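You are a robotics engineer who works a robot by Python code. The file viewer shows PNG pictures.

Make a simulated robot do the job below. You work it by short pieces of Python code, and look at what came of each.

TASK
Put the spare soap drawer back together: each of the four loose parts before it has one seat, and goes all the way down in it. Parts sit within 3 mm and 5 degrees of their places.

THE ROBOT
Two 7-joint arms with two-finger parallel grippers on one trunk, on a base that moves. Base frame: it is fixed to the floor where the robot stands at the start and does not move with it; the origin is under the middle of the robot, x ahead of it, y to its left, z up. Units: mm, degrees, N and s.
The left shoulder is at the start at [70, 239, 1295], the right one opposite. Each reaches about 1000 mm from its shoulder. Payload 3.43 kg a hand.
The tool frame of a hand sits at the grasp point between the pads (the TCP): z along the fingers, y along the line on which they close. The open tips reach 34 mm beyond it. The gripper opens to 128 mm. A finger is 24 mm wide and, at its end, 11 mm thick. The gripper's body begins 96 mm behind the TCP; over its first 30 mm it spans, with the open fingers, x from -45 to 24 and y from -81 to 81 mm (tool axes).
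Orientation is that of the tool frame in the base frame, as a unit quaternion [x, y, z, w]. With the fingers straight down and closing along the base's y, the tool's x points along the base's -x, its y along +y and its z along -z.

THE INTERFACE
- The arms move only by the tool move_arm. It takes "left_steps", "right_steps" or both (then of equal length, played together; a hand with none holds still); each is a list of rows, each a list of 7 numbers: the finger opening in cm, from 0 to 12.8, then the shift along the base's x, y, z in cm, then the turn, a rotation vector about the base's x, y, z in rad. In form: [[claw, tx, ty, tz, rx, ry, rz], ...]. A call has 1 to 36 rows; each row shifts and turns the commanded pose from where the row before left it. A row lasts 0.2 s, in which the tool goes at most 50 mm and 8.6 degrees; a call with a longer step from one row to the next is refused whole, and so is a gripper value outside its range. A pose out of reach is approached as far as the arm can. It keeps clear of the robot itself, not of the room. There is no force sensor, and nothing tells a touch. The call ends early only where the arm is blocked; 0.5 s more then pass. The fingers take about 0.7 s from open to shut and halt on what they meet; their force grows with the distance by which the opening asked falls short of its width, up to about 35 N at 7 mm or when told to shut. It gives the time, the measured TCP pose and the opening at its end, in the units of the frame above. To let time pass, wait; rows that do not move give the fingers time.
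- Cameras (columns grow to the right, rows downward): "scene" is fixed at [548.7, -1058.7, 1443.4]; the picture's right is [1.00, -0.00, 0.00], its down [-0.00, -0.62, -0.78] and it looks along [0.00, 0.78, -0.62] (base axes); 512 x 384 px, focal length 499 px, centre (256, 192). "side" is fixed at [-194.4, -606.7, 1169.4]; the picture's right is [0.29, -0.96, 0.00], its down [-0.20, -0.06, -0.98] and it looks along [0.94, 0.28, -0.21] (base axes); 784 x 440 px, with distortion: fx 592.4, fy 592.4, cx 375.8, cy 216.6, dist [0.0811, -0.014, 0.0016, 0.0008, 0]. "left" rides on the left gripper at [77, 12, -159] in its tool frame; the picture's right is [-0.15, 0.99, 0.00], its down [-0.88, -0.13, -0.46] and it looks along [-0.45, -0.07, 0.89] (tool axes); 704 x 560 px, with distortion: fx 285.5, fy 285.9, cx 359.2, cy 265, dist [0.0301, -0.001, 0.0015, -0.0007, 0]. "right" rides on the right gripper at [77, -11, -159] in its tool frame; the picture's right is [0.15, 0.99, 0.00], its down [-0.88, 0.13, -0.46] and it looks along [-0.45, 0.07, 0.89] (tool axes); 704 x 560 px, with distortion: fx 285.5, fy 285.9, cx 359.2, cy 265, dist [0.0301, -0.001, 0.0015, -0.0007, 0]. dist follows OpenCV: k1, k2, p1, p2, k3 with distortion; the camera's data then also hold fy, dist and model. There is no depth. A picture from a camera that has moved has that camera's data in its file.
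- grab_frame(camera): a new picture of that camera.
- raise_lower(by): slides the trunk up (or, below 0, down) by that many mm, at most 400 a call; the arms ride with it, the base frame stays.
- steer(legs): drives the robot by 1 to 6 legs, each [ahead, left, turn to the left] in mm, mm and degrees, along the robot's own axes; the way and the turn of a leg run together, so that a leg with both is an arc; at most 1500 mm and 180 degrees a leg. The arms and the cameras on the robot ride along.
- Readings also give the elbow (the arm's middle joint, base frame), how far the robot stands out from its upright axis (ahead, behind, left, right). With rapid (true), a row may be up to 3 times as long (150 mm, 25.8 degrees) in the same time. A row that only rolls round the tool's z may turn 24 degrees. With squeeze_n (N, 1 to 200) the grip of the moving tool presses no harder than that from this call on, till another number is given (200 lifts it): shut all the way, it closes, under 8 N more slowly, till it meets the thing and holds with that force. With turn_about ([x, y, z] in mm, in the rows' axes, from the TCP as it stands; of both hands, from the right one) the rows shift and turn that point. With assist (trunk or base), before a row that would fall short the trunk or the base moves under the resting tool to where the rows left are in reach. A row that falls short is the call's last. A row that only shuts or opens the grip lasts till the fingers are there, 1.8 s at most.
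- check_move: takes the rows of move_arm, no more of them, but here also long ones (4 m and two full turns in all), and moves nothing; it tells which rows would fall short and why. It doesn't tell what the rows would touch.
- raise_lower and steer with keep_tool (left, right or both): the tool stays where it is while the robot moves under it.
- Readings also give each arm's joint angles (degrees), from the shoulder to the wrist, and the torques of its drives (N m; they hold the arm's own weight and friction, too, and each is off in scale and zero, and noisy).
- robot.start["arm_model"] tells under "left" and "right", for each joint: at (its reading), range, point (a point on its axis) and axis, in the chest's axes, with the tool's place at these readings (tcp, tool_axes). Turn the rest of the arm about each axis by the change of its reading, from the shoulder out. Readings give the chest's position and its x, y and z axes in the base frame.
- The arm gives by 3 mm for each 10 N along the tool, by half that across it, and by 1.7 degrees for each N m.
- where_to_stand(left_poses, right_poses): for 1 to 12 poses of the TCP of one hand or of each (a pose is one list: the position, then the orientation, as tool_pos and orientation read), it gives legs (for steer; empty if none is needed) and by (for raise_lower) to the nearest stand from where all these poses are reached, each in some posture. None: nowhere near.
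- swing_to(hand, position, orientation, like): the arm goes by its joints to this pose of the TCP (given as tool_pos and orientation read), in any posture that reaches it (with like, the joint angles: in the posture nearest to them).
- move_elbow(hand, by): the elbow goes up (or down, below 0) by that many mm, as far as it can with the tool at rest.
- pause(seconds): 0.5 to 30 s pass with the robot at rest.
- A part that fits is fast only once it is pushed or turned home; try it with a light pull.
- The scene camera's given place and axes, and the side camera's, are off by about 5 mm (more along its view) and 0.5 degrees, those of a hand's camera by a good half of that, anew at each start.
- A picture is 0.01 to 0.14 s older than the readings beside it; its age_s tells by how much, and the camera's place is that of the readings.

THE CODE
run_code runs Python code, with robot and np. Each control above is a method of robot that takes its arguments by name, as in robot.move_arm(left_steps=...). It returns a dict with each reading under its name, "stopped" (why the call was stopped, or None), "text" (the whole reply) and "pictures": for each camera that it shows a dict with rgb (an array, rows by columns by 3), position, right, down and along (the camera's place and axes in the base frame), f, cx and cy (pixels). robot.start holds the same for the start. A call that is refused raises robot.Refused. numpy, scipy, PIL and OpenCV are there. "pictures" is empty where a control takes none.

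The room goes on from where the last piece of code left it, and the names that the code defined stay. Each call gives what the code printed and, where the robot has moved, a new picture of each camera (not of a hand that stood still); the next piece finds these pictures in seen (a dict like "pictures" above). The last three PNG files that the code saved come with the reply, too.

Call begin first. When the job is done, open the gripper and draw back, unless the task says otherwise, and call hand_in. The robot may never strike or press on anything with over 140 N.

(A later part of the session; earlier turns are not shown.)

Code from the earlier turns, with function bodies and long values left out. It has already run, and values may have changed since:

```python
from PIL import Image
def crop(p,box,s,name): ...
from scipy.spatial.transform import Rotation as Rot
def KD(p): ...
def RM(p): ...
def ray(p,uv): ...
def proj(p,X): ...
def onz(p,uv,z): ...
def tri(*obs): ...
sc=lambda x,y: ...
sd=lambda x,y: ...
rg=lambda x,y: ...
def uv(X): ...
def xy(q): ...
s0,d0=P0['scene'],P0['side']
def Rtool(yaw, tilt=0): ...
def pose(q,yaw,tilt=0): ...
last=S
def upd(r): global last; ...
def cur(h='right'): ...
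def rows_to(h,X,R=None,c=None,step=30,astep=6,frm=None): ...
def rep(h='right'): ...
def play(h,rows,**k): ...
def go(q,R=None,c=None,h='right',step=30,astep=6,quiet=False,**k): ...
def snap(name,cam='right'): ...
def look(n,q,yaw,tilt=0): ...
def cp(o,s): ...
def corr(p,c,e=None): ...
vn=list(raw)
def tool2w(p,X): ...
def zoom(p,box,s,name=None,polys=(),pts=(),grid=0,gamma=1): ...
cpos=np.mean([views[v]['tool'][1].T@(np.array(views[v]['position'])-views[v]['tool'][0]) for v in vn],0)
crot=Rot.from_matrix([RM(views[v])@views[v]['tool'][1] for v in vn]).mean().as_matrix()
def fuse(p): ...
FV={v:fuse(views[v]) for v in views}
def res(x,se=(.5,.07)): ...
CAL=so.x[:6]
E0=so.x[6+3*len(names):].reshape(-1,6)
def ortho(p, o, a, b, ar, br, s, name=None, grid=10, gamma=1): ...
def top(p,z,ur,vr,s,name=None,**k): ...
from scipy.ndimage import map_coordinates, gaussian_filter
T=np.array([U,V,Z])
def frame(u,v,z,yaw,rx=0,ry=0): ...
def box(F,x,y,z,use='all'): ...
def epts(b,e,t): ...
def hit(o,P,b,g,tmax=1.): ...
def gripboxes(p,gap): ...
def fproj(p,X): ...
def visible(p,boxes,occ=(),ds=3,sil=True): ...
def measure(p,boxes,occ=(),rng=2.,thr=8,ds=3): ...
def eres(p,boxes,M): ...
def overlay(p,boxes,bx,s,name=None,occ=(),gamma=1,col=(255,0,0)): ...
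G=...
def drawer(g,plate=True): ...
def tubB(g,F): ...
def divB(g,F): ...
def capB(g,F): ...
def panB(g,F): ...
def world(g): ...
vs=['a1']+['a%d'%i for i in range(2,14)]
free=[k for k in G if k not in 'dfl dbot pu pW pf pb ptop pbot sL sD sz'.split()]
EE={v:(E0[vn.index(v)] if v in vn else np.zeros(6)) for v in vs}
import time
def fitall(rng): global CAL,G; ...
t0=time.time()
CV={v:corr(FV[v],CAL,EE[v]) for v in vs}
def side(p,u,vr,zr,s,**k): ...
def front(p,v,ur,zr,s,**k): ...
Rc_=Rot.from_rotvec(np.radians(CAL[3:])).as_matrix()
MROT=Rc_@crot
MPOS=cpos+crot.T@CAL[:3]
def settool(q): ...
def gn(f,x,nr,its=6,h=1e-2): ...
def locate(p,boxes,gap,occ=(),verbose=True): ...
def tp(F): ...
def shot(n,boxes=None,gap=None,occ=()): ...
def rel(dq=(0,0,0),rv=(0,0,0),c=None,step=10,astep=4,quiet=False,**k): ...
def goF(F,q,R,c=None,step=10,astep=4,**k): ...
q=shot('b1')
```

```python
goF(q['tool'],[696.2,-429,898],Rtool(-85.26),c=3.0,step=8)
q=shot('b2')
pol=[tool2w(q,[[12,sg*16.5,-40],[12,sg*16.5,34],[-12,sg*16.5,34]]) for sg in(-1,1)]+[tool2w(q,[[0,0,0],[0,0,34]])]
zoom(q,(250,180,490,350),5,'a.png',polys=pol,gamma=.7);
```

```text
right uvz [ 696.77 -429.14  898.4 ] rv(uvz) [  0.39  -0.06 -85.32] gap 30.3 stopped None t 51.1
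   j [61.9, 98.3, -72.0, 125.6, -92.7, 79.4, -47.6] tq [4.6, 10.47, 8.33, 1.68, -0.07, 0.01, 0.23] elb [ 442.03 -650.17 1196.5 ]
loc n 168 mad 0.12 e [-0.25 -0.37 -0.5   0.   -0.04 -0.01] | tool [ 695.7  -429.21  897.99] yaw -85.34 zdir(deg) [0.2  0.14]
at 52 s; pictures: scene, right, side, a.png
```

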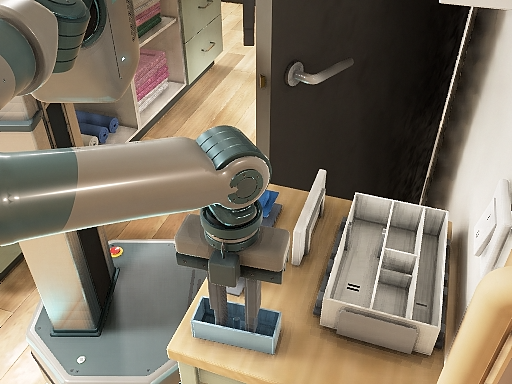

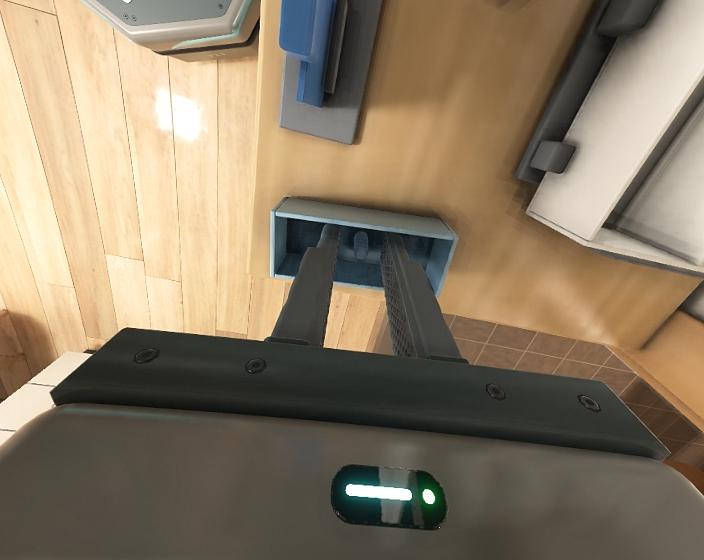

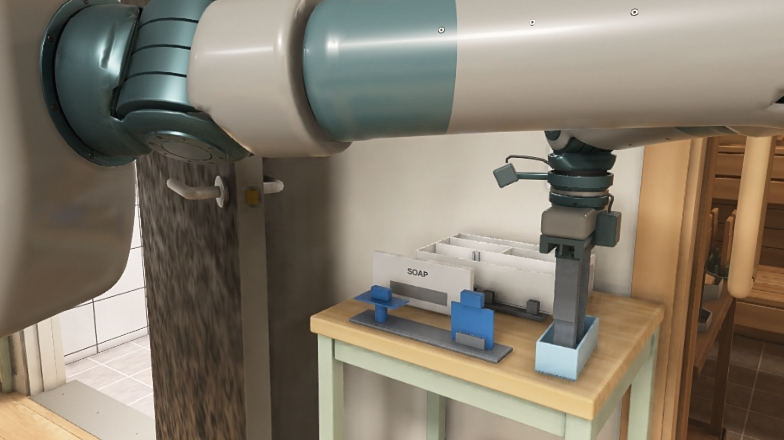

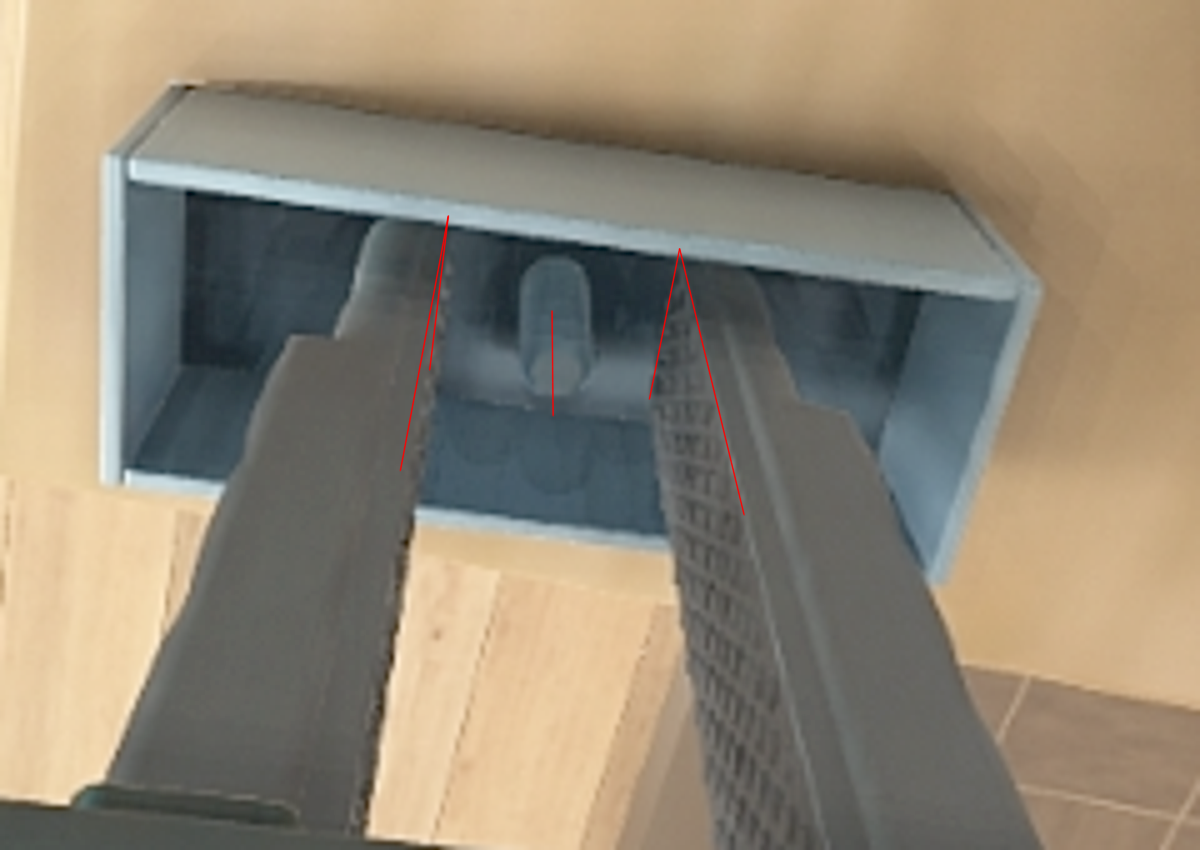

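```python
def inv(F): return (-F[1].T@F[0],F[1].T)
def mul(A,B): return (A[0]+A[1]@B[0],A[1]@B[1])
def pert(F,x): return (F[0]+xy(x[:3]),Rot.from_rotvec(np.radians(xy(x[3:6]))).as_matrix()@F[1])
def fp(F):
    R=T@F[1]; return uv(F[0]),'yaw %.2f'%np.degrees(np.arctan2(R[1,0],R[0,0])),'up(deg)',np.degrees(R[:2,2])
def fitpart(q,fn,F0,occ,sig=(2,2,2,2,2,2),rngs=(1.75,1.5,1.25),verbose=True):
    x=np.zeros(6);sig=np.array(sig,float)
    qs=q if isinstance(q,list) else [q]; occs=occ if isinstance(q,list) else [occ]
    for rng in rngs:
        Ms=[measure(a,fn(pert(F0,x)),oc,rng=rng,ds=1.5) for a,oc in zip(qs,occs)];nr=sum(len(m[2]) for M in Ms for m in M)
        f=lambda x:np.concatenate([eres(a,fn(pert(F0,x)),M)/.5 for a,M in zip(qs,Ms)]+[x/sig])
        x,sd=gn(f,x,nr)
    F=pert(F0,x)
    if verbose: print('part n',nr,'mad',round(np.median(np.abs(f(x)[:nr]))*.5,2),'dx',x,'sd',sd,'\n    ',*fp(F))
    return F
PF=dict(tub=frame(G['tu'],G['tv'],G['zt'],G['tyaw']),div=frame(G['iu'],G['iv'],G['gz'],G['iyaw']),cap=frame(G['cu'],G['cv'],856,G['cyaw']),pan=frame(G['nu'],G['nv'],G['zt'],G['nyaw']))
FN=dict(tub=lambda F:tubB(G,F),div=lambda F:divB(G,F),cap=lambda F:capB(G,F),pan=lambda F:panB(G,F))
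def static(skip=None):
    B=drawer(G)+[box(frame(0,0,0,0),(G['gu0'],G['gu1']),(G['gv0'],G['gv1']),(G['zt'],G['gz']),'top')]
    for k in PF:
        if k!=skip: B+=FN[k](PF[k])
    return B
def grow(B,g=2): return [dict(b,h=b['h']+g) for b in B]
HELD={}
def hshot(n,part,sig=(1.5,1.5,1.5,1.5,1.5,1.5),rngs=(1.75,1.5,1.25)):
    q=shot(n,static(part),occ=lambda q:grow(FN[part](mul(q['tool'],HELD[part]))))
    F=fitpart(q,FN[part],mul(q['tool'],HELD[part]),gripboxes(q,last['right_finger_gap'])+static(part),sig,rngs)
    HELD[part]=mul(inv(q['tool']),F); print('    in tool',HELD[part][0]); return q,F
F=fitpart(q,FN['tub'],PF['tub'],gripboxes(q,30)); HELD['tub']=mul(inv(q['tool']),F);print(HELD['tub'][0])
rel(c=0,squeeze_n=25)
q,F=hshot('b3','tub')
rel([0,0,20],step=5)
q,F=hshot('b4','tub')
overlay(q,FN['tub'](F),(250,180,490,350),5,'a.png',occ=gripboxes(q,10),gamma=.7);
```

```text
part n 135 mad 0.06 dx [-0.14  0.37  0.26  0.27  0.19 -0.07] sd [0.46 0.54 0.41 0.64 1.27 0.44] 
     [ 696.07 -428.63  853.27] yaw 4.67 up(deg) [ 0.19 -0.27]
[ 0.45  0.26 44.72]
right uvz [ 696.8  -428.92  896.6 ] rv(uvz) [  0.27  -0.08 -85.32] gap 9.0 stopped None t 52.8
   j [61.8, 98.2, -71.9, 125.4, -92.7, 79.5, -47.7] tq [4.99, 10.23, 8.44, 1.61, 0.19, -0.04, 0.17] elb [ 445.13 -649.96 1196.8 ]
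loc n 99 mad 0.1 e [-0.46  0.05 -0.3  -0.01 -0.03  0.05] | tool [ 696.29 -429.21  897.6 ] yaw -85.35 zdir(deg) [0.08 0.02]
part n 134 mad 0.05 dx [-0.08 -0.37  0.17  0.08  0.13 -0.09] sd [0.36 0.64 0.35 0.77 0.96 0.35] 
     [ 696.49 -429.09  853.06] yaw 4.58 up(deg) [ 0.43 -0.23]
    in tool [ 0.09  0.15 44.54]
right uvz [ 696.62 -430.25  916.9 ] rv(uvz) [  0.25   0.04 -85.32] gap 9.0 stopped None t 54.5
   j [62.9, 98.7, -69.6, 125.7, -90.6, 82.3, -47.9] tq [5.27, 10.51, 8.83, 0.95, 0.12, 0.2, 0.13] elb [ 441.05 -649.45 1200.5 ]
loc n 134 mad 0.13 e [-0.17  0.46  0.14 -0.03 -0.03  0.06] | tool [ 696.12 -429.17  917.35] yaw -85.38 zdir(deg) [0.04 0.13]
part n 134 mad 0.05 dx [-0.08 -0.06 -0.02 -0.07  0.09 -0.05] sd [0.36 0.68 0.43 0.79 0.97 0.35] 
     [ 696.21 -429.03  872.79] yaw 4.50 up(deg) [ 0.57 -0.27]
    in tool [ 0.04  0.07 44.56]
at 55 s; pictures: scene, right, side, a.png
```

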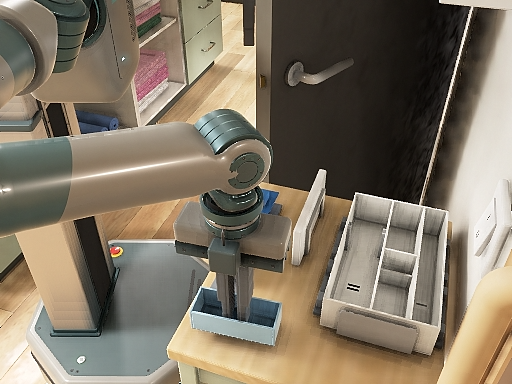

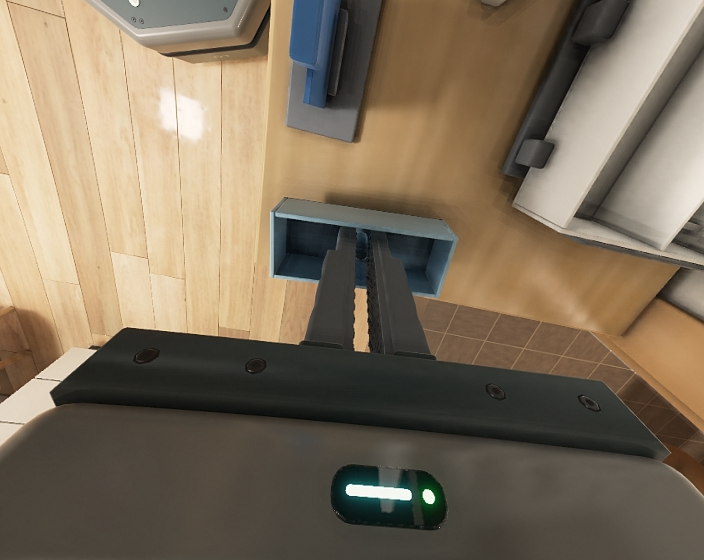

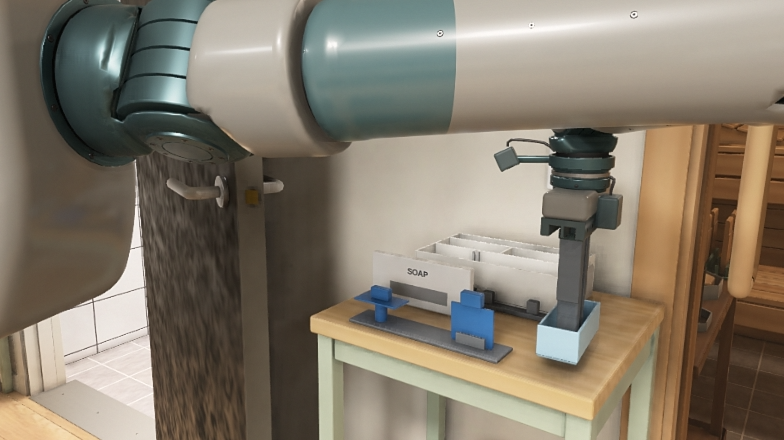

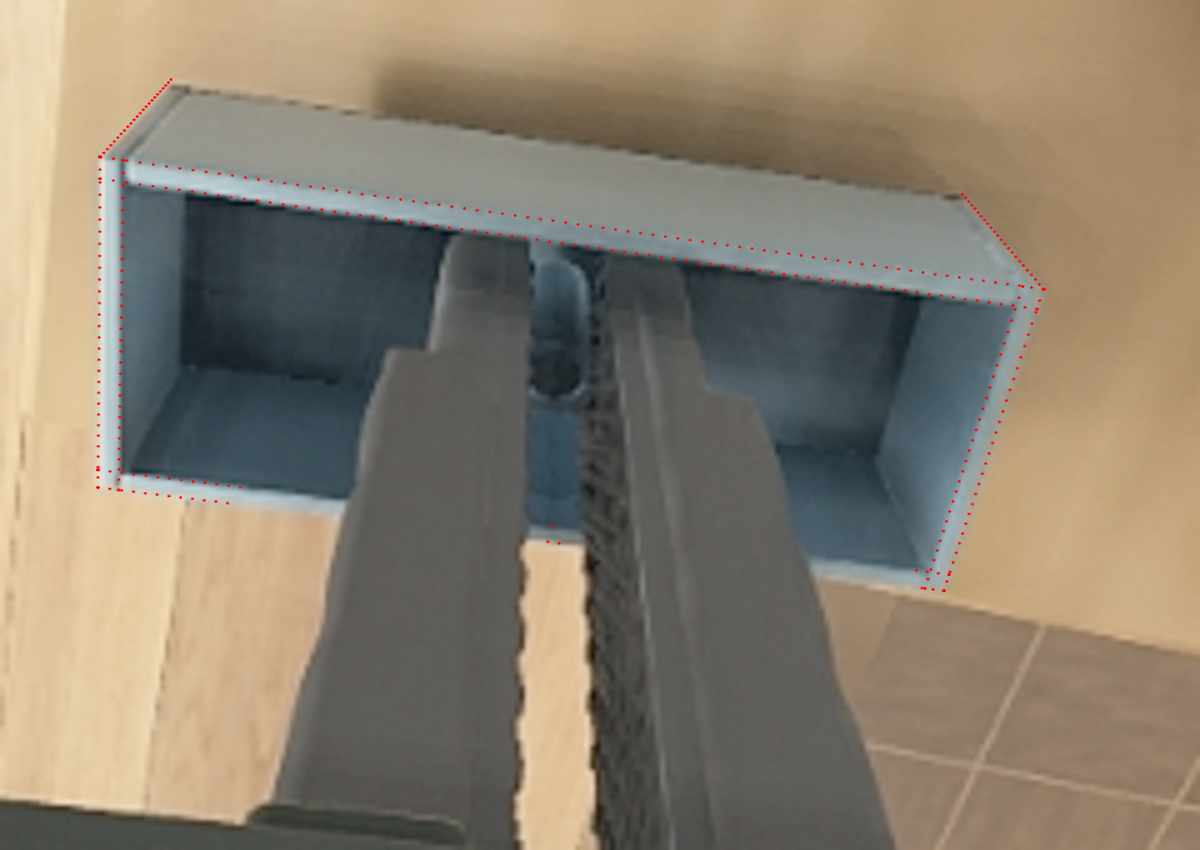

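```python
DF=frame(G['du'],G['dv'],0,G['dyaw'])
def dpt(x,y,z): return uv(DF[0]+DF[1]@np.array([x,y,z]))
BAY=dpt((G['w1']+G['w2'])/2,(G['dt']+G['cw']-G['dt']/2)/2,890);print(BAY)
goF(q['tool'],[696,-429,980],Rtool(-85.3),step=15)
go([780,-400,980],Rtool(0),step=20,astep=5)
go([BAY[0],BAY[1],978],Rtool(0),step=15)
q,F=hshot('b5','tub',sig=(1,1,.5,.3,.3,2))
overlay(q,FN['tub'](F)+drawer(G),(230,90,530,350),4.5,'a.png',occ=gripboxes(q,10),gamma=.8);
```

```text
[ 890.99 -322.33  890.  ]
right uvz [ 696.83 -428.7   980.6 ] rv(uvz) [  0.14  -0.1  -85.32] gap 9.0 stopped None t 56.6
   j [66.4, 98.9, -61.6, 125.4, -84.3, 91.9, -48.2] tq [5.48, 8.61, 8.93, -0.25, 0.12, 0.17, 0.11] elb [ 437.73 -649.32 1201.7 ]
right uvz [ 780.06 -400.73  979.8 ] rv(uvz) [ 0.06 -0.34  0.14] gap 0.0 stopped None t 60.8
   j [65.1, 85.7, -56.9, 113.5, -88.6, 98.0, -133.9] tq [9.77, 9.61, 9.02, 1.39, 0.07, 0.21, 0.21] elb [ 523.53 -618.68 1166.1 ]
right uvz [ 890.9  -322.51  977.2 ] rv(uvz) [0.11 0.02 0.14] gap 0.0 stopped None t 63.5
   j [70.7, 65.5, -56.7, 95.0, -96.8, 105.9, -134.9] tq [18.27, 7.03, 9.42, 2.68, -0.08, 0.0, 0.25] elb [ 632.81 -531.9  1127.9 ]
loc n 347 mad 0.1 e [ 0.42 -0.75  0.92  0.03  0.05  0.03] | tool [ 891.35 -321.87  979.15] yaw 0.11 zdir(deg) [0.13 0.09]
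part n 41 mad 0.28 dx [-0.26 -0.32 -0.05  0.01 -0.02 -0.73] sd [0.35 0.69 0.48 0.3  0.29 0.47] 
     [ 891.16 -322.06  934.54] yaw 89.26 up(deg) [0.04 0.49]
    in tool [ 0.3  -0.25 44.61]
at 64 s; pictures: scene, right, side, a.png
```

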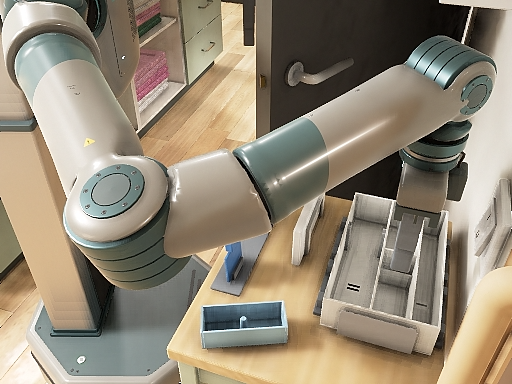

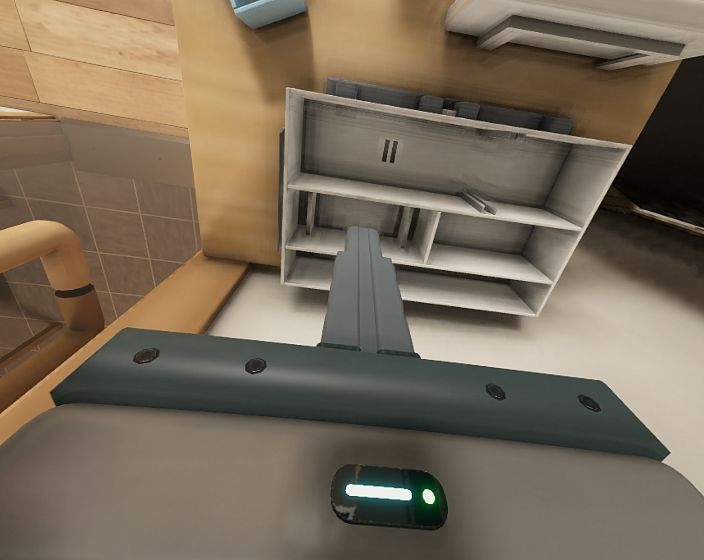

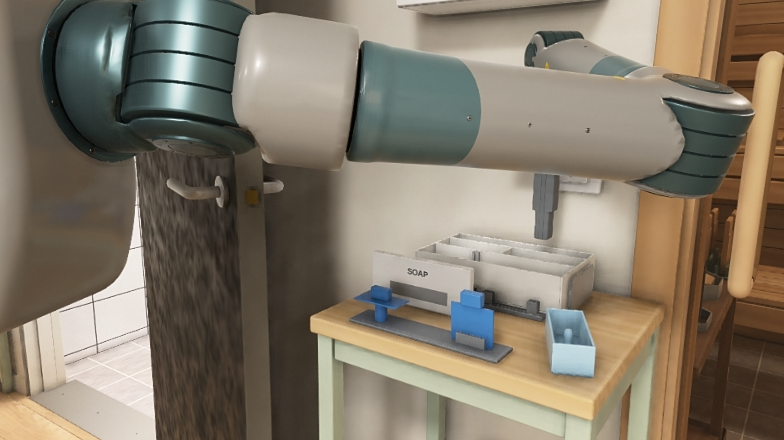

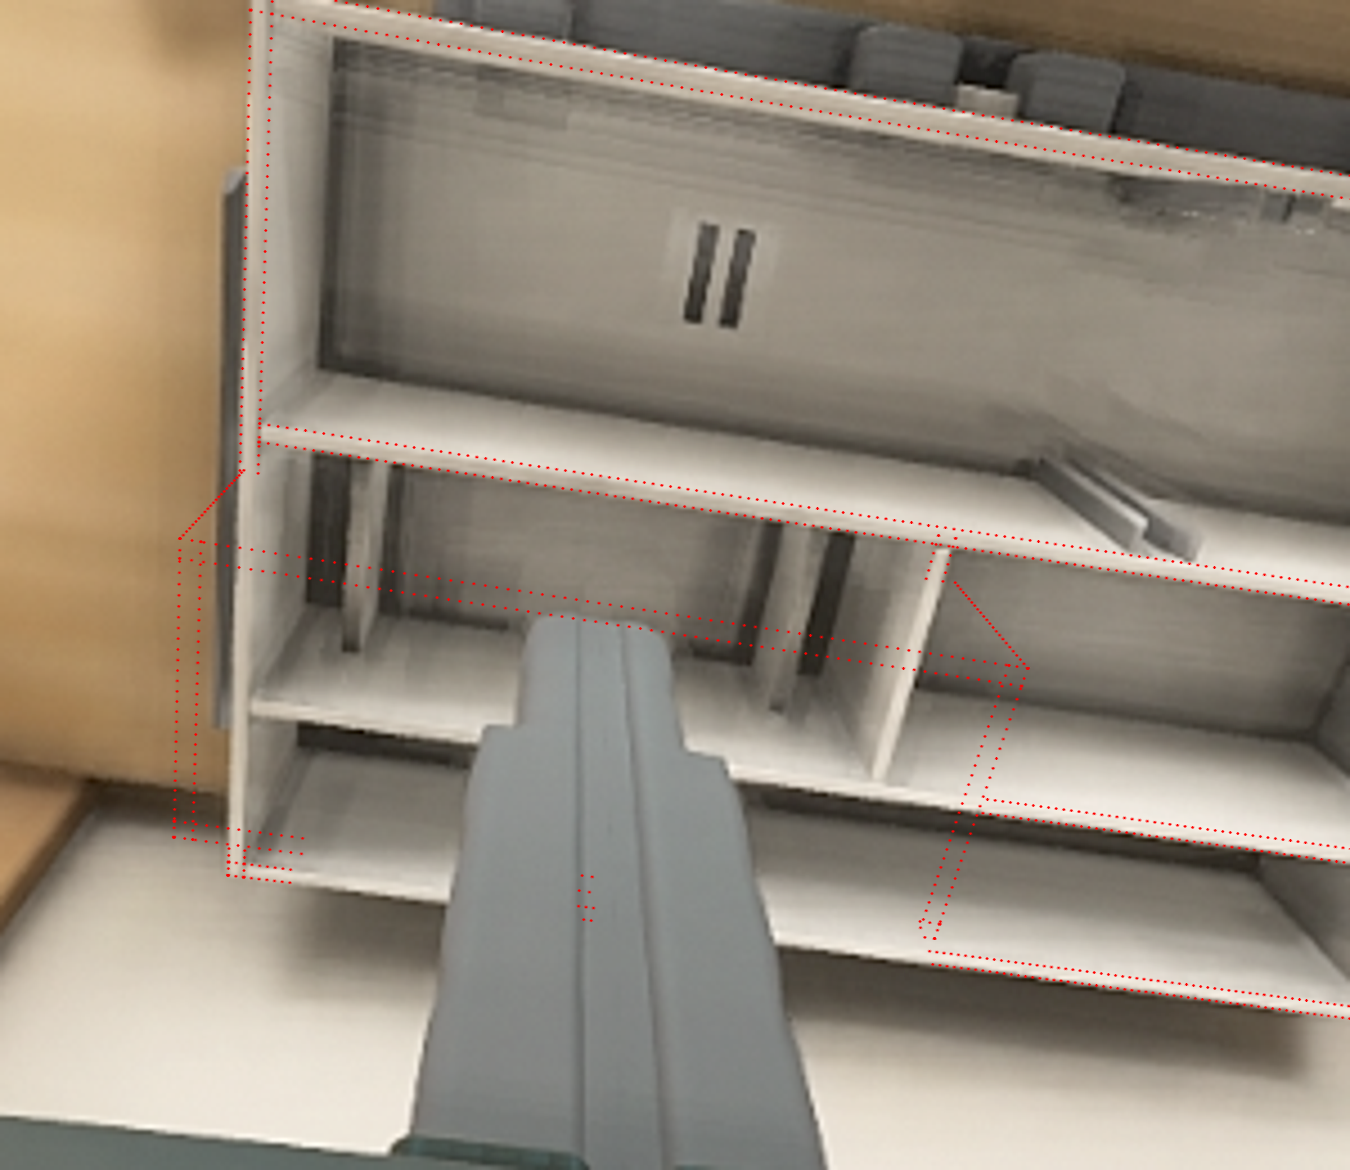

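```python
s1,d1=seen['scene'],seen['side']
a=uv(onz(s1,(243,317),885));a0=uv(onz(s0,(236,317.5),885));print(a,a0,a-a0+[696.2,-429,885])
go([780,-400,985],Rtool(0),step=20,c=12.8)
go([715,-470,985],Rtool(-75),step=20)
q=shot('b6',static('tub'))
top(q,890.2,(620,800),(-490,-360),7,'a.png');
```

```text
[ 707.16 -422.63  885.  ] [ 698.37 -426.49  885.  ] [ 704.99 -425.13  885.  ]
right uvz [ 781.06 -399.33  987.3 ] rv(uvz) [-0.15  0.21  0.26] gap 127.3 stopped None t 65.8
   j [63.9, 84.9, -54.3, 113.0, -88.3, 99.9, -133.7] tq [9.96, 9.85, 9.41, 0.96, 0.12, 0.12, 0.14] elb [ 526.55 -617.32 1166.5 ]
right uvz [ 713.21 -471.6   983.6 ] rv(uvz) [ -0.12  -0.02 -75.31] gap 127.3 stopped None t 68.8
   j [61.8, 101.1, -59.4, 118.9, -84.2, 90.0, -66.5] tq [3.85, 10.97, 9.27, 0.56, 0.09, 0.03, 0.2] elb [ 428.99 -651.89 1216.2 ]
loc n 150 mad 0.07 e [-0.26  0.51  0.15 -0.04 -0.04 -0.05] | tool [ 712.69 -471.    983.31] yaw -75.27 zdir(deg) [-0.12 -0.13]
at 69 s; pictures: scene, right, side, a.png
```

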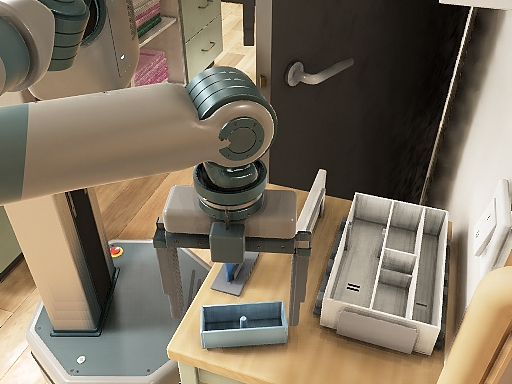

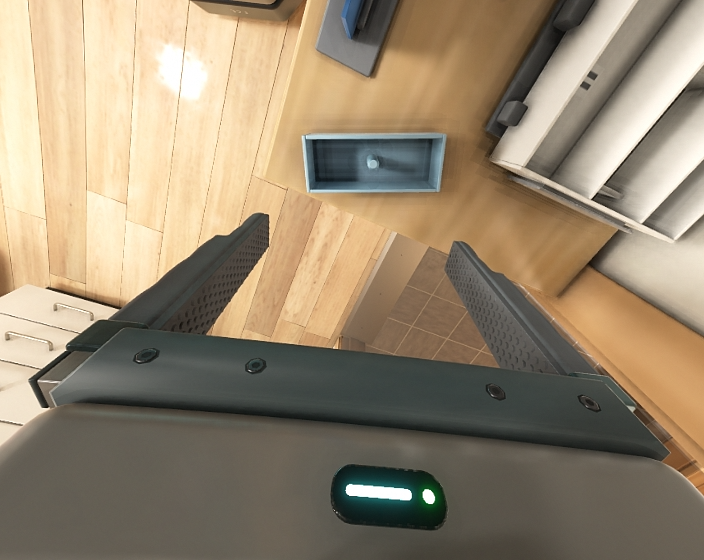

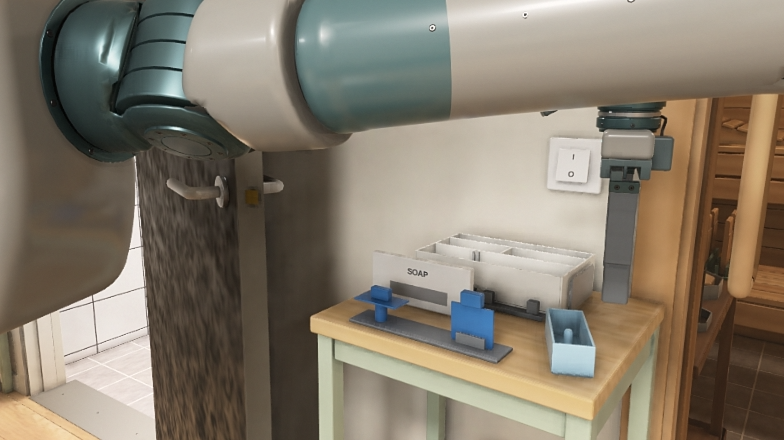

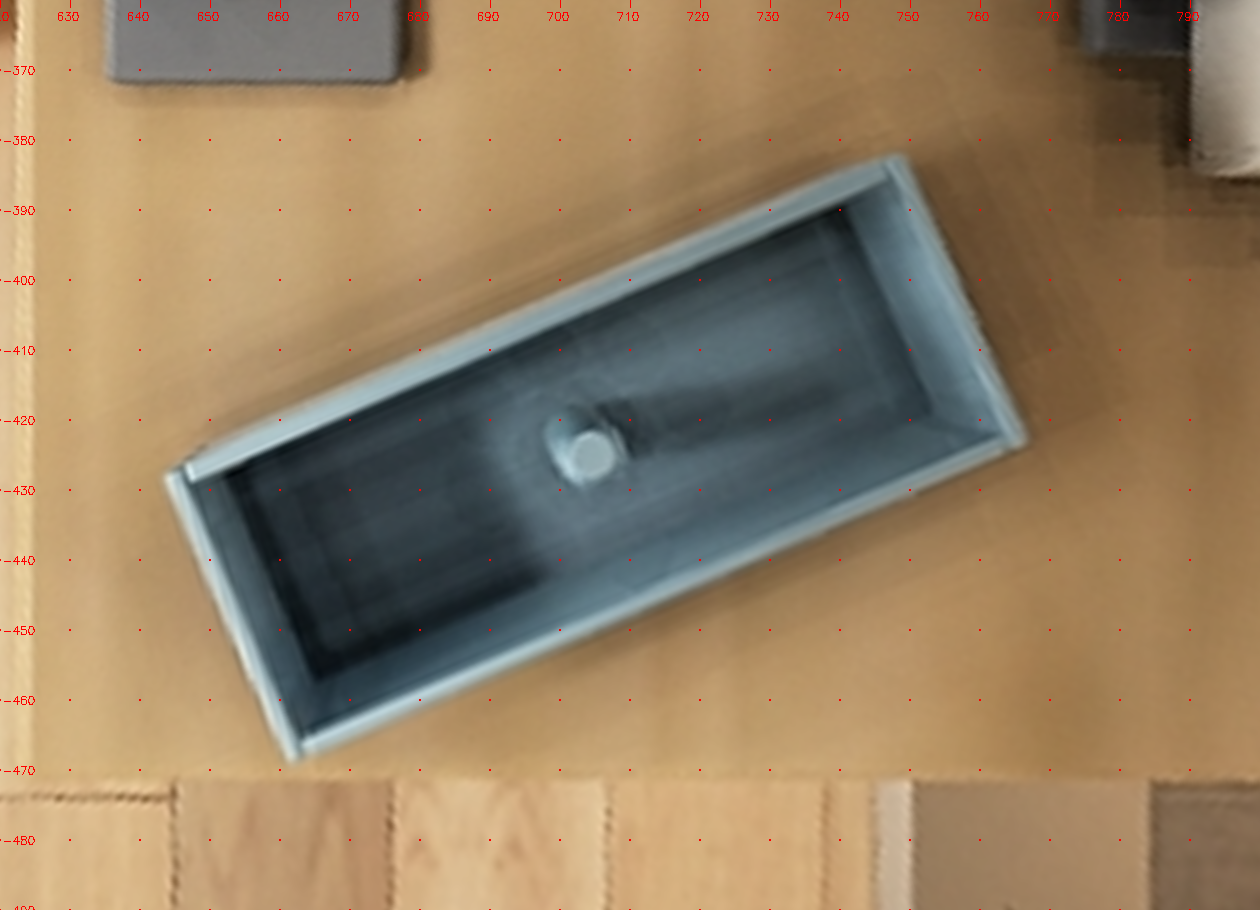

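```python
F=fitpart(q,FN['tub'],frame(705.3,-425.3,G['zt'],23.7),gripboxes(q,128),sig=(2,2,.2,.05,.05,2))
PF['tub']=F;tq=uv(F[0]);ty=np.degrees(np.arctan2(*(T@F[1])[1::-1,0]));print(tq,ty)
goF(q['tool'],[tq[0],tq[1],940],Rtool(ty-90),step=12)
q=shot('b7',static('tub'),occ=grow(FN['tub'](F)))
F=fitpart(q,FN['tub'],F,gripboxes(q,128),sig=(2,2,.2,.05,.05,2));PF['tub']=F;tq=uv(F[0])
goF(q['tool'],[tq[0],tq[1],G['zt']+G['tH']-16+34],Rtool(ty-90),step=6)
q=shot('b8',static('tub'),occ=grow(FN['tub'](F)))
overlay(q,FN['tub'](F),(220,170,520,330),5,'a.png',occ=gripboxes(q,128),gamma=.8);
```

```text
part n 196 mad 0.15 dx [-0.27 -0.24 -0.02  0.    0.   -0.26] sd [0.12 0.09 0.18 0.05 0.05 0.12] 
     [ 705.03 -425.54  852.99] yaw 23.44 up(deg) [ 0. -0.]
[ 705.03 -425.54  852.99] 23.436510342243416
right uvz [ 706.16 -425.08  940.9 ] rv(uvz) [  0.     0.   -66.73] gap 127.3 stopped None t 71.1
   j [58.9, 97.7, -62.0, 124.8, -88.6, 85.3, -66.3] tq [4.79, 11.9, 8.76, 0.64, 0.11, 0.01, 0.16] elb [ 446.77 -645.8  1203.  ]
loc n 302 mad 0.11 e [-0.32  0.34 -0.78 -0.02 -0.06 -0.03] | tool [ 705.21 -425.29  940.94] yaw -66.75 zdir(deg) [-0.09 -0.02]
part n 193 mad 0.08 dx [-0.03 -0.31  0.05 -0.   -0.    0.16] sd [0.12 0.11 0.18 0.05 0.05 0.16] 
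     [ 705.   -425.85  853.04] yaw 23.60 up(deg) [-0. -0.]
right uvz [ 704.97 -426.54  908.6 ] rv(uvz) [  0.    0.  -66.8] gap 127.3 stopped None t 73.3
   j [56.1, 97.5, -65.1, 124.4, -91.7, 80.3, -66.3] tq [4.82, 11.61, 8.62, 1.3, -0.05, 0.02, 0.14] elb [ 451.6  -647.85 1205.  ]
loc n 205 mad 0.18 e [-0.63 -0.44 -0.23  0.02 -0.08  0.01] | tool [ 704.57 -426.78  908.1 ] yaw -66.80 zdir(deg) [-0.09 -0.02]
at 74 s; pictures: scene, right, side, a.png
```

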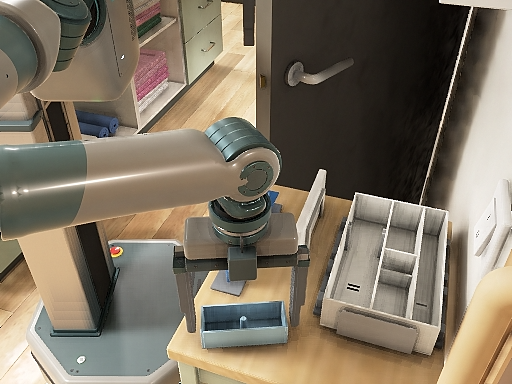

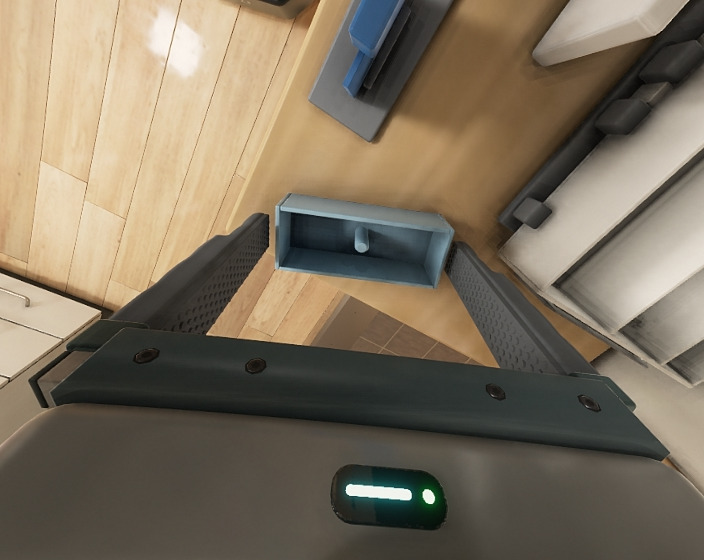

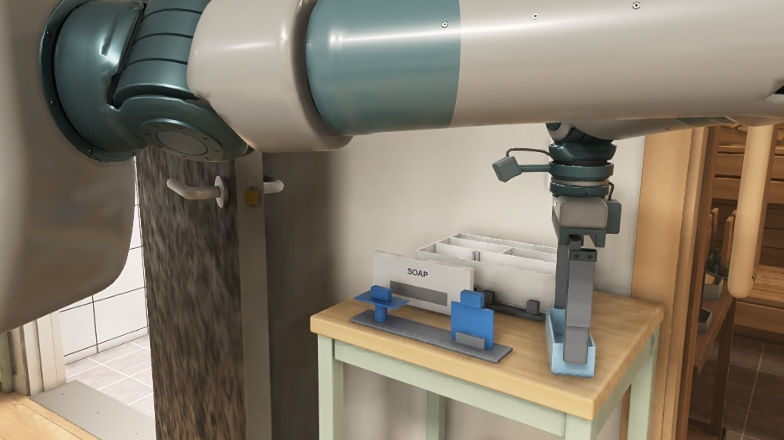

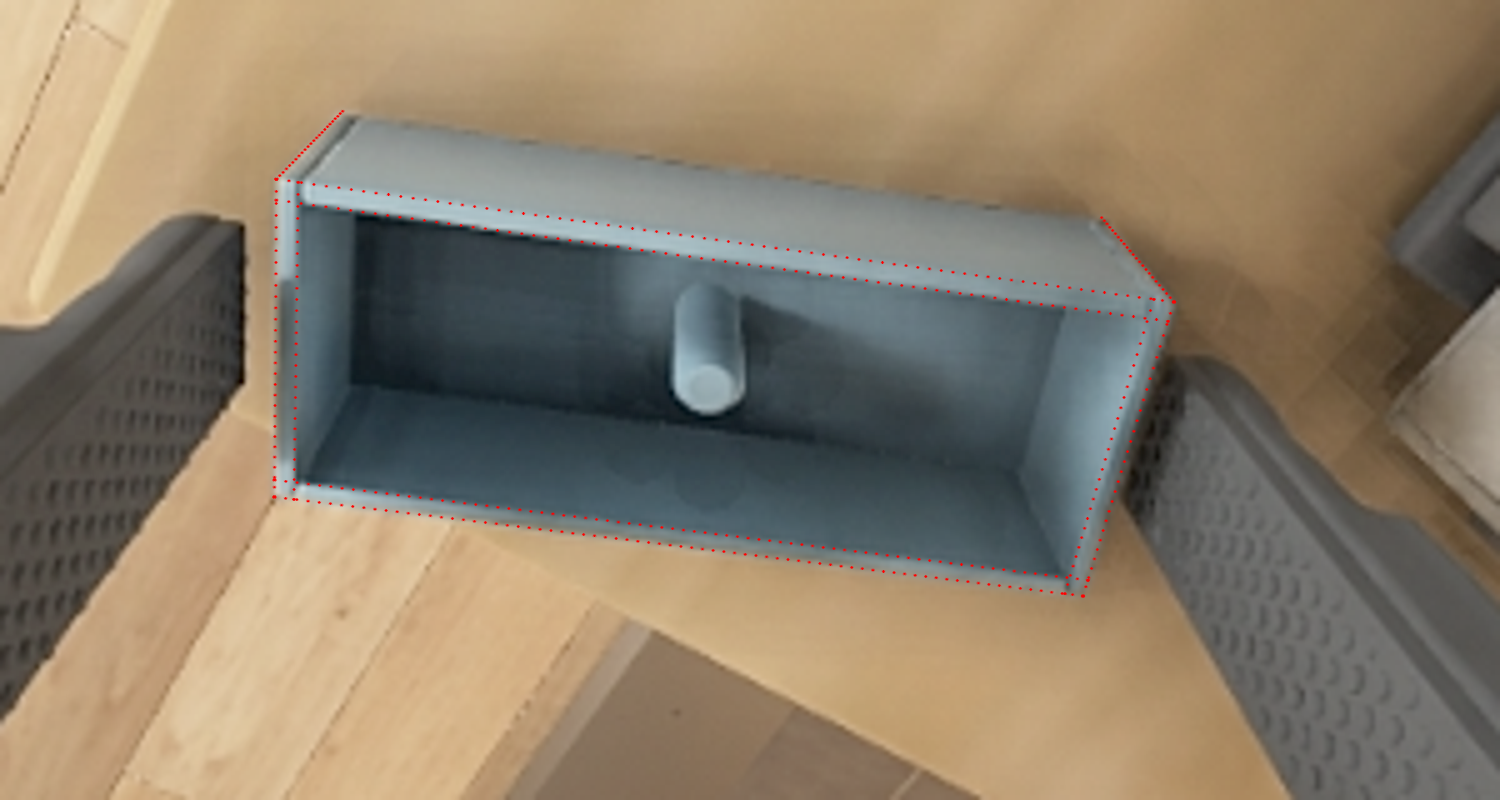

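```python
HELD['tub']=mul(inv(q['tool']),F);print(HELD['tub'][0])
rel(c=0,squeeze_n=200)
S1=(1.5,1.5,1,.5,.5,1.5)
q,F=hshot('b9','tub',S1)
rel([0,0,9],step=3)
q,F=hshot('b10','tub',S1)
rel(rv=[0,0,33],astep=2.5)
q,F=hshot('b11','tub',S1)
overlay(q,FN['tub'](F),(220,170,520,330),5,'a.png',occ=gripboxes(q,114),gamma=.8);
```

```text
[ 0.68  0.85 55.05]
right uvz [ 704.79 -426.92  906.8 ] rv(uvz) [  0.14  -0.1  -66.32] gap 114.5 stopped None t 74.8
   j [56.0, 97.5, -65.2, 124.5, -91.7, 80.0, -66.5] tq [5.3, 12.68, 8.59, 0.93, 0.12, 0.13, 0.28] elb [ 453.13 -645.53 1204.8 ]
loc n 215 mad 0.24 e [-0.02  0.54  0.96 -0.04 -0.02 -0.03] | tool [ 704.24 -426.61  907.93] yaw -66.50 zdir(deg) [0.02 0.04]
part n 150 mad 0.08 dx [-0.57 -0.27  0.29 -0.02 -0.02 -0.07] sd [0.35 0.37 0.49 0.37 0.45 0.22] 
     [ 704.2  -425.87  853.18] yaw 23.84 up(deg) [-0.13 -0.05]
    in tool [ 0.66  0.22 54.76]
right uvz [ 705.   -426.32  917.4 ] rv(uvz) [  0.12   0.02 -66.64] gap 114.5 stopped None t 76.4
   j [56.5, 97.7, -64.1, 124.7, -90.7, 81.3, -66.6] tq [6.31, 12.89, 9.23, 1.59, 0.14, 0.16, 0.18] elb [ 449.67 -648.4  1206.8 ]
loc n 234 mad 0.17 e [-0.51  0.01 -0.3  -0.02 -0.1  -0.  ] | tool [ 704.05 -426.04  917.15] yaw -66.51 zdir(deg) [-0.    0.13]
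part n 150 mad 0.08 dx [-0.06 -0.02  0.03 -0.01  0.01 -0.03] sd [0.35 0.37 0.5  0.37 0.44 0.22] 
     [ 703.92 -425.24  862.43] yaw 23.79 up(deg) [-0.09 -0.12]
    in tool [ 0.67  0.16 54.73]
right uvz [ 705.54 -426.67  918.  ] rv(uvz) [  0.31   0.29 -33.41] gap 114.5 stopped None t 80.2
   j [55.3, 97.8, -63.0, 124.2, -90.2, 81.1, -100.0] tq [6.01, 12.22, 9.16, 0.63, 0.13, 0.13, 0.18] elb [ 448.02 -647.91 1204.5 ]
loc n 212 mad 0.13 e [-0.59 -0.68  0.15  0.03 -0.08 -0.03] | tool [ 704.94 -427.31  917.54] yaw -33.48 zdir(deg) [-0.2   0.42]
part n 150 mad 0.08 dx [ 0.   -0.02  0.03  0.05 -0.06 -0.08] sd [0.4  0.38 0.53 0.43 0.4  0.21] 
     [ 704.28 -426.43  862.85] yaw 56.74 up(deg) [ 0.06 -0.52]
    in tool [ 0.65  0.14 54.7 ]
at 81 s; pictures: scene, right, side, a.png
```

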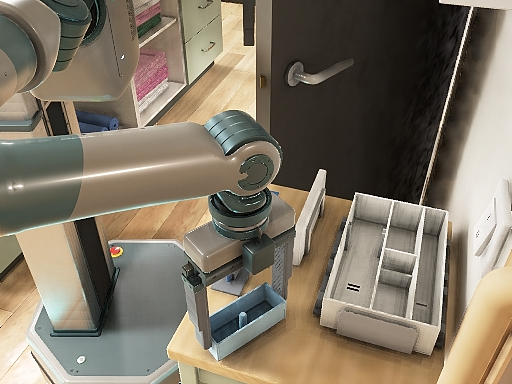

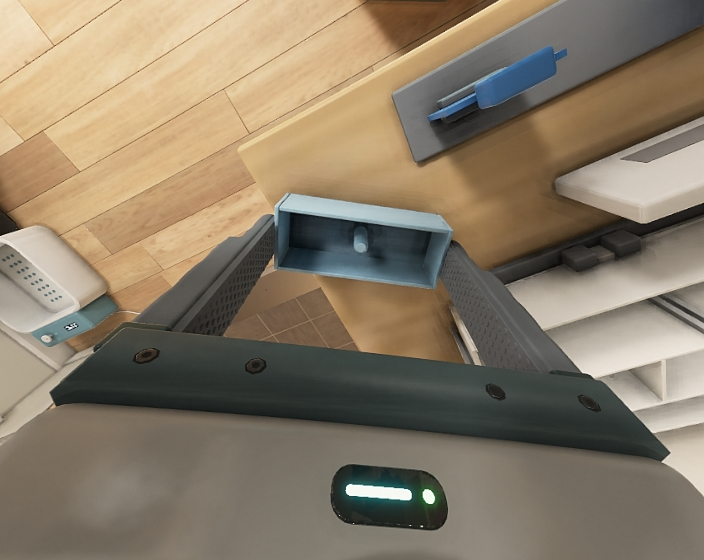

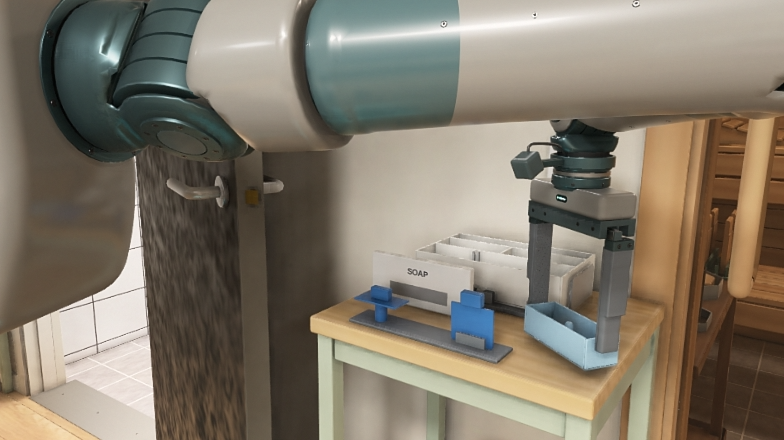

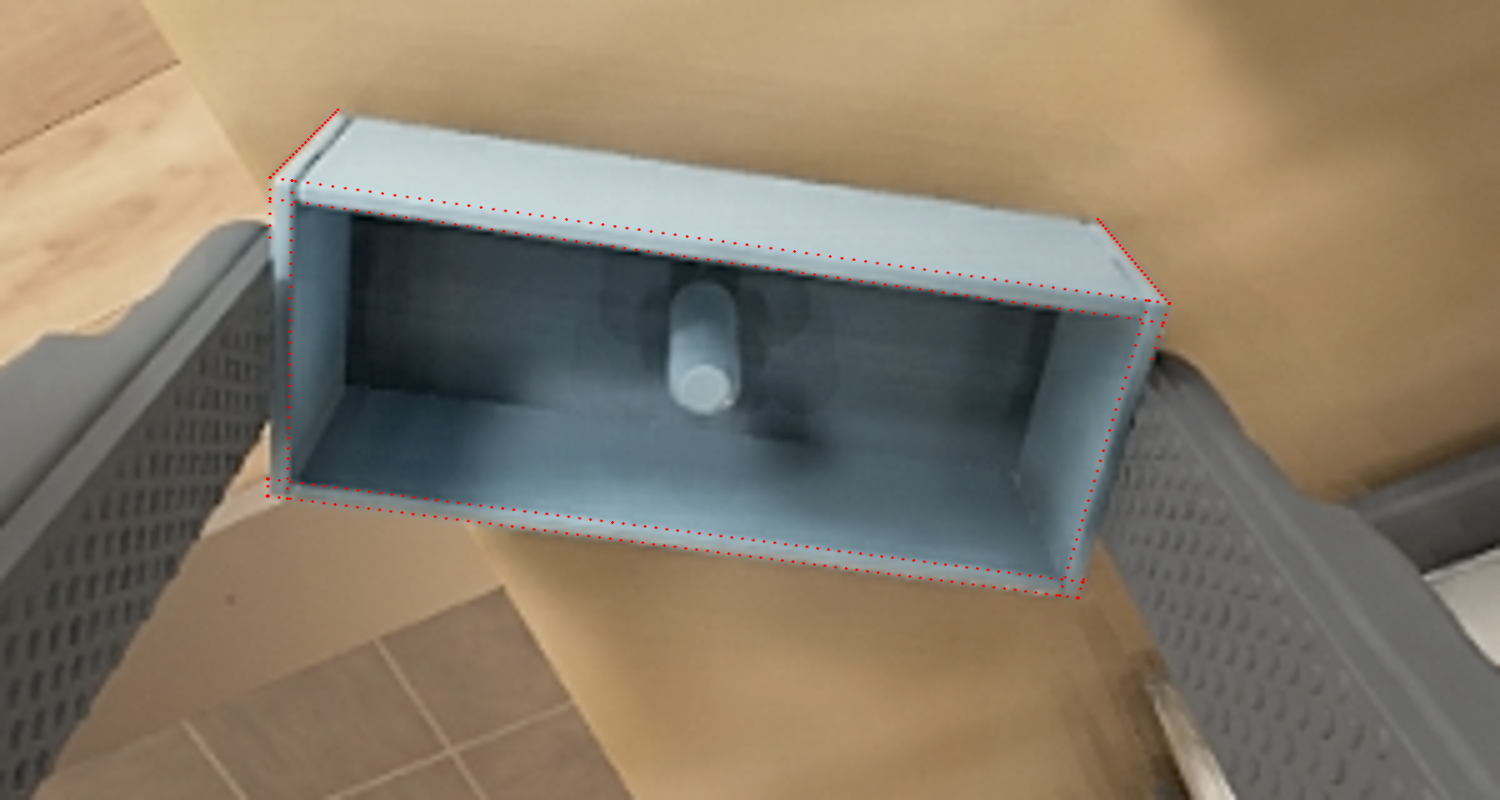

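```python
goF(q['tool'],[735,-405,918],Rtool(0),step=6,astep=2.5)
q,F=hshot('b12','tub',S1)
goF(q['tool'],[745,-385,984],Rtool(0),step=8)
q,F=hshot('b13','tub',S1)
assert last['right_finger_gap']>110 and abs(HELD['tub'][0][2]-54.7)<1.5
goF(q['tool'],[BAY[0]+.65,BAY[1],982],Rtool(0),step=10)
q,F=hshot('b14','tub',S1)
overlay(q,FN['tub'](F)+drawer(G),(230,90,530,350),4.5,'a.png',occ=gripboxes(q,114),gamma=.8);
```

```text
right uvz [ 733.73 -404.02  917.9 ] rv(uvz) [ 0.04 -0.23  0.01] gap 114.5 stopped None t 84.0
   j [55.3, 91.8, -59.9, 121.4, -91.7, 85.4, -131.0] tq [8.42, 13.09, 9.89, 0.94, 0.13, 0.15, 0.14] elb [ 486.89 -640.1  1185.9 ]
loc n 253 mad 0.22 e [ 0.08 -1.1   0.17  0.02 -0.07  0.  ] | tool [ 734.18 -404.48  916.87] yaw -0.02 zdir(deg) [ 0.07 -0.04]
part n 150 mad 0.08 dx [ 0.15  0.15  0.08  0.   -0.14  0.02] sd [0.44 0.49 0.57 0.45 0.39 0.22] 
     [ 733.75 -404.22  862.25] yaw 90.23 up(deg) [-0.27 -0.12]
    in tool [ 0.5   0.29 54.62]
right uvz [ 745.53 -385.07  984.5 ] rv(uvz) [ 0.04 -0.23  0.01] gap 114.5 stopped None t 86.8
   j [61.2, 87.8, -52.6, 120.6, -86.7, 97.8, -128.4] tq [8.93, 9.89, 9.21, 0.84, 0.08, 0.22, 0.2] elb [ 506.3  -627.32 1174.7 ]
loc n 478 mad 0.16 e [ 0.09 -0.12 -0.36  0.01  0.02  0.08] | tool [ 745.07 -385.08  984.49] yaw -0.04 zdir(deg) [ 0.11 -0.  ]
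part n 149 mad 0.09 dx [ 0.1   0.18 -0.46 -0.16  0.06  0.02] sd [0.41 0.39 0.54 0.45 0.38 0.22] 
     [ 744.78 -384.62  929.42] yaw 90.22 up(deg) [-0.24  0.  ]
    in tool [ 0.4   0.47 55.07]
right uvz [ 892.13 -322.09  980.9 ] rv(uvz) [-0.09 -0.13  0.01] gap 114.5 stopped None t 90.9
   j [72.8, 65.7, -58.9, 95.1, -96.0, 105.6, -134.5] tq [18.87, 5.91, 9.19, 2.42, -0.03, 0.04, 0.22] elb [ 635.1  -529.95 1132.3 ]
loc n 315 mad 0.1 e [-0.22  0.23 -0.63  0.03 -0.01 -0.  ] | tool [ 891.17 -322.16  981.08] yaw -0.01 zdir(deg) [ 0.12 -0.02]
part n 150 mad 0.09 dx [-0.01 -0.29  0.33 -0.01 -0.12 -0.03] sd [0.43 0.41 0.55 0.44 0.38 0.22] 
     [ 890.88 -322.    926.34] yaw 90.23 up(deg) [-0.38  0.02]
    in tool [ 0.41  0.18 54.75]
at 91 s; pictures: scene, right, side, a.png
```

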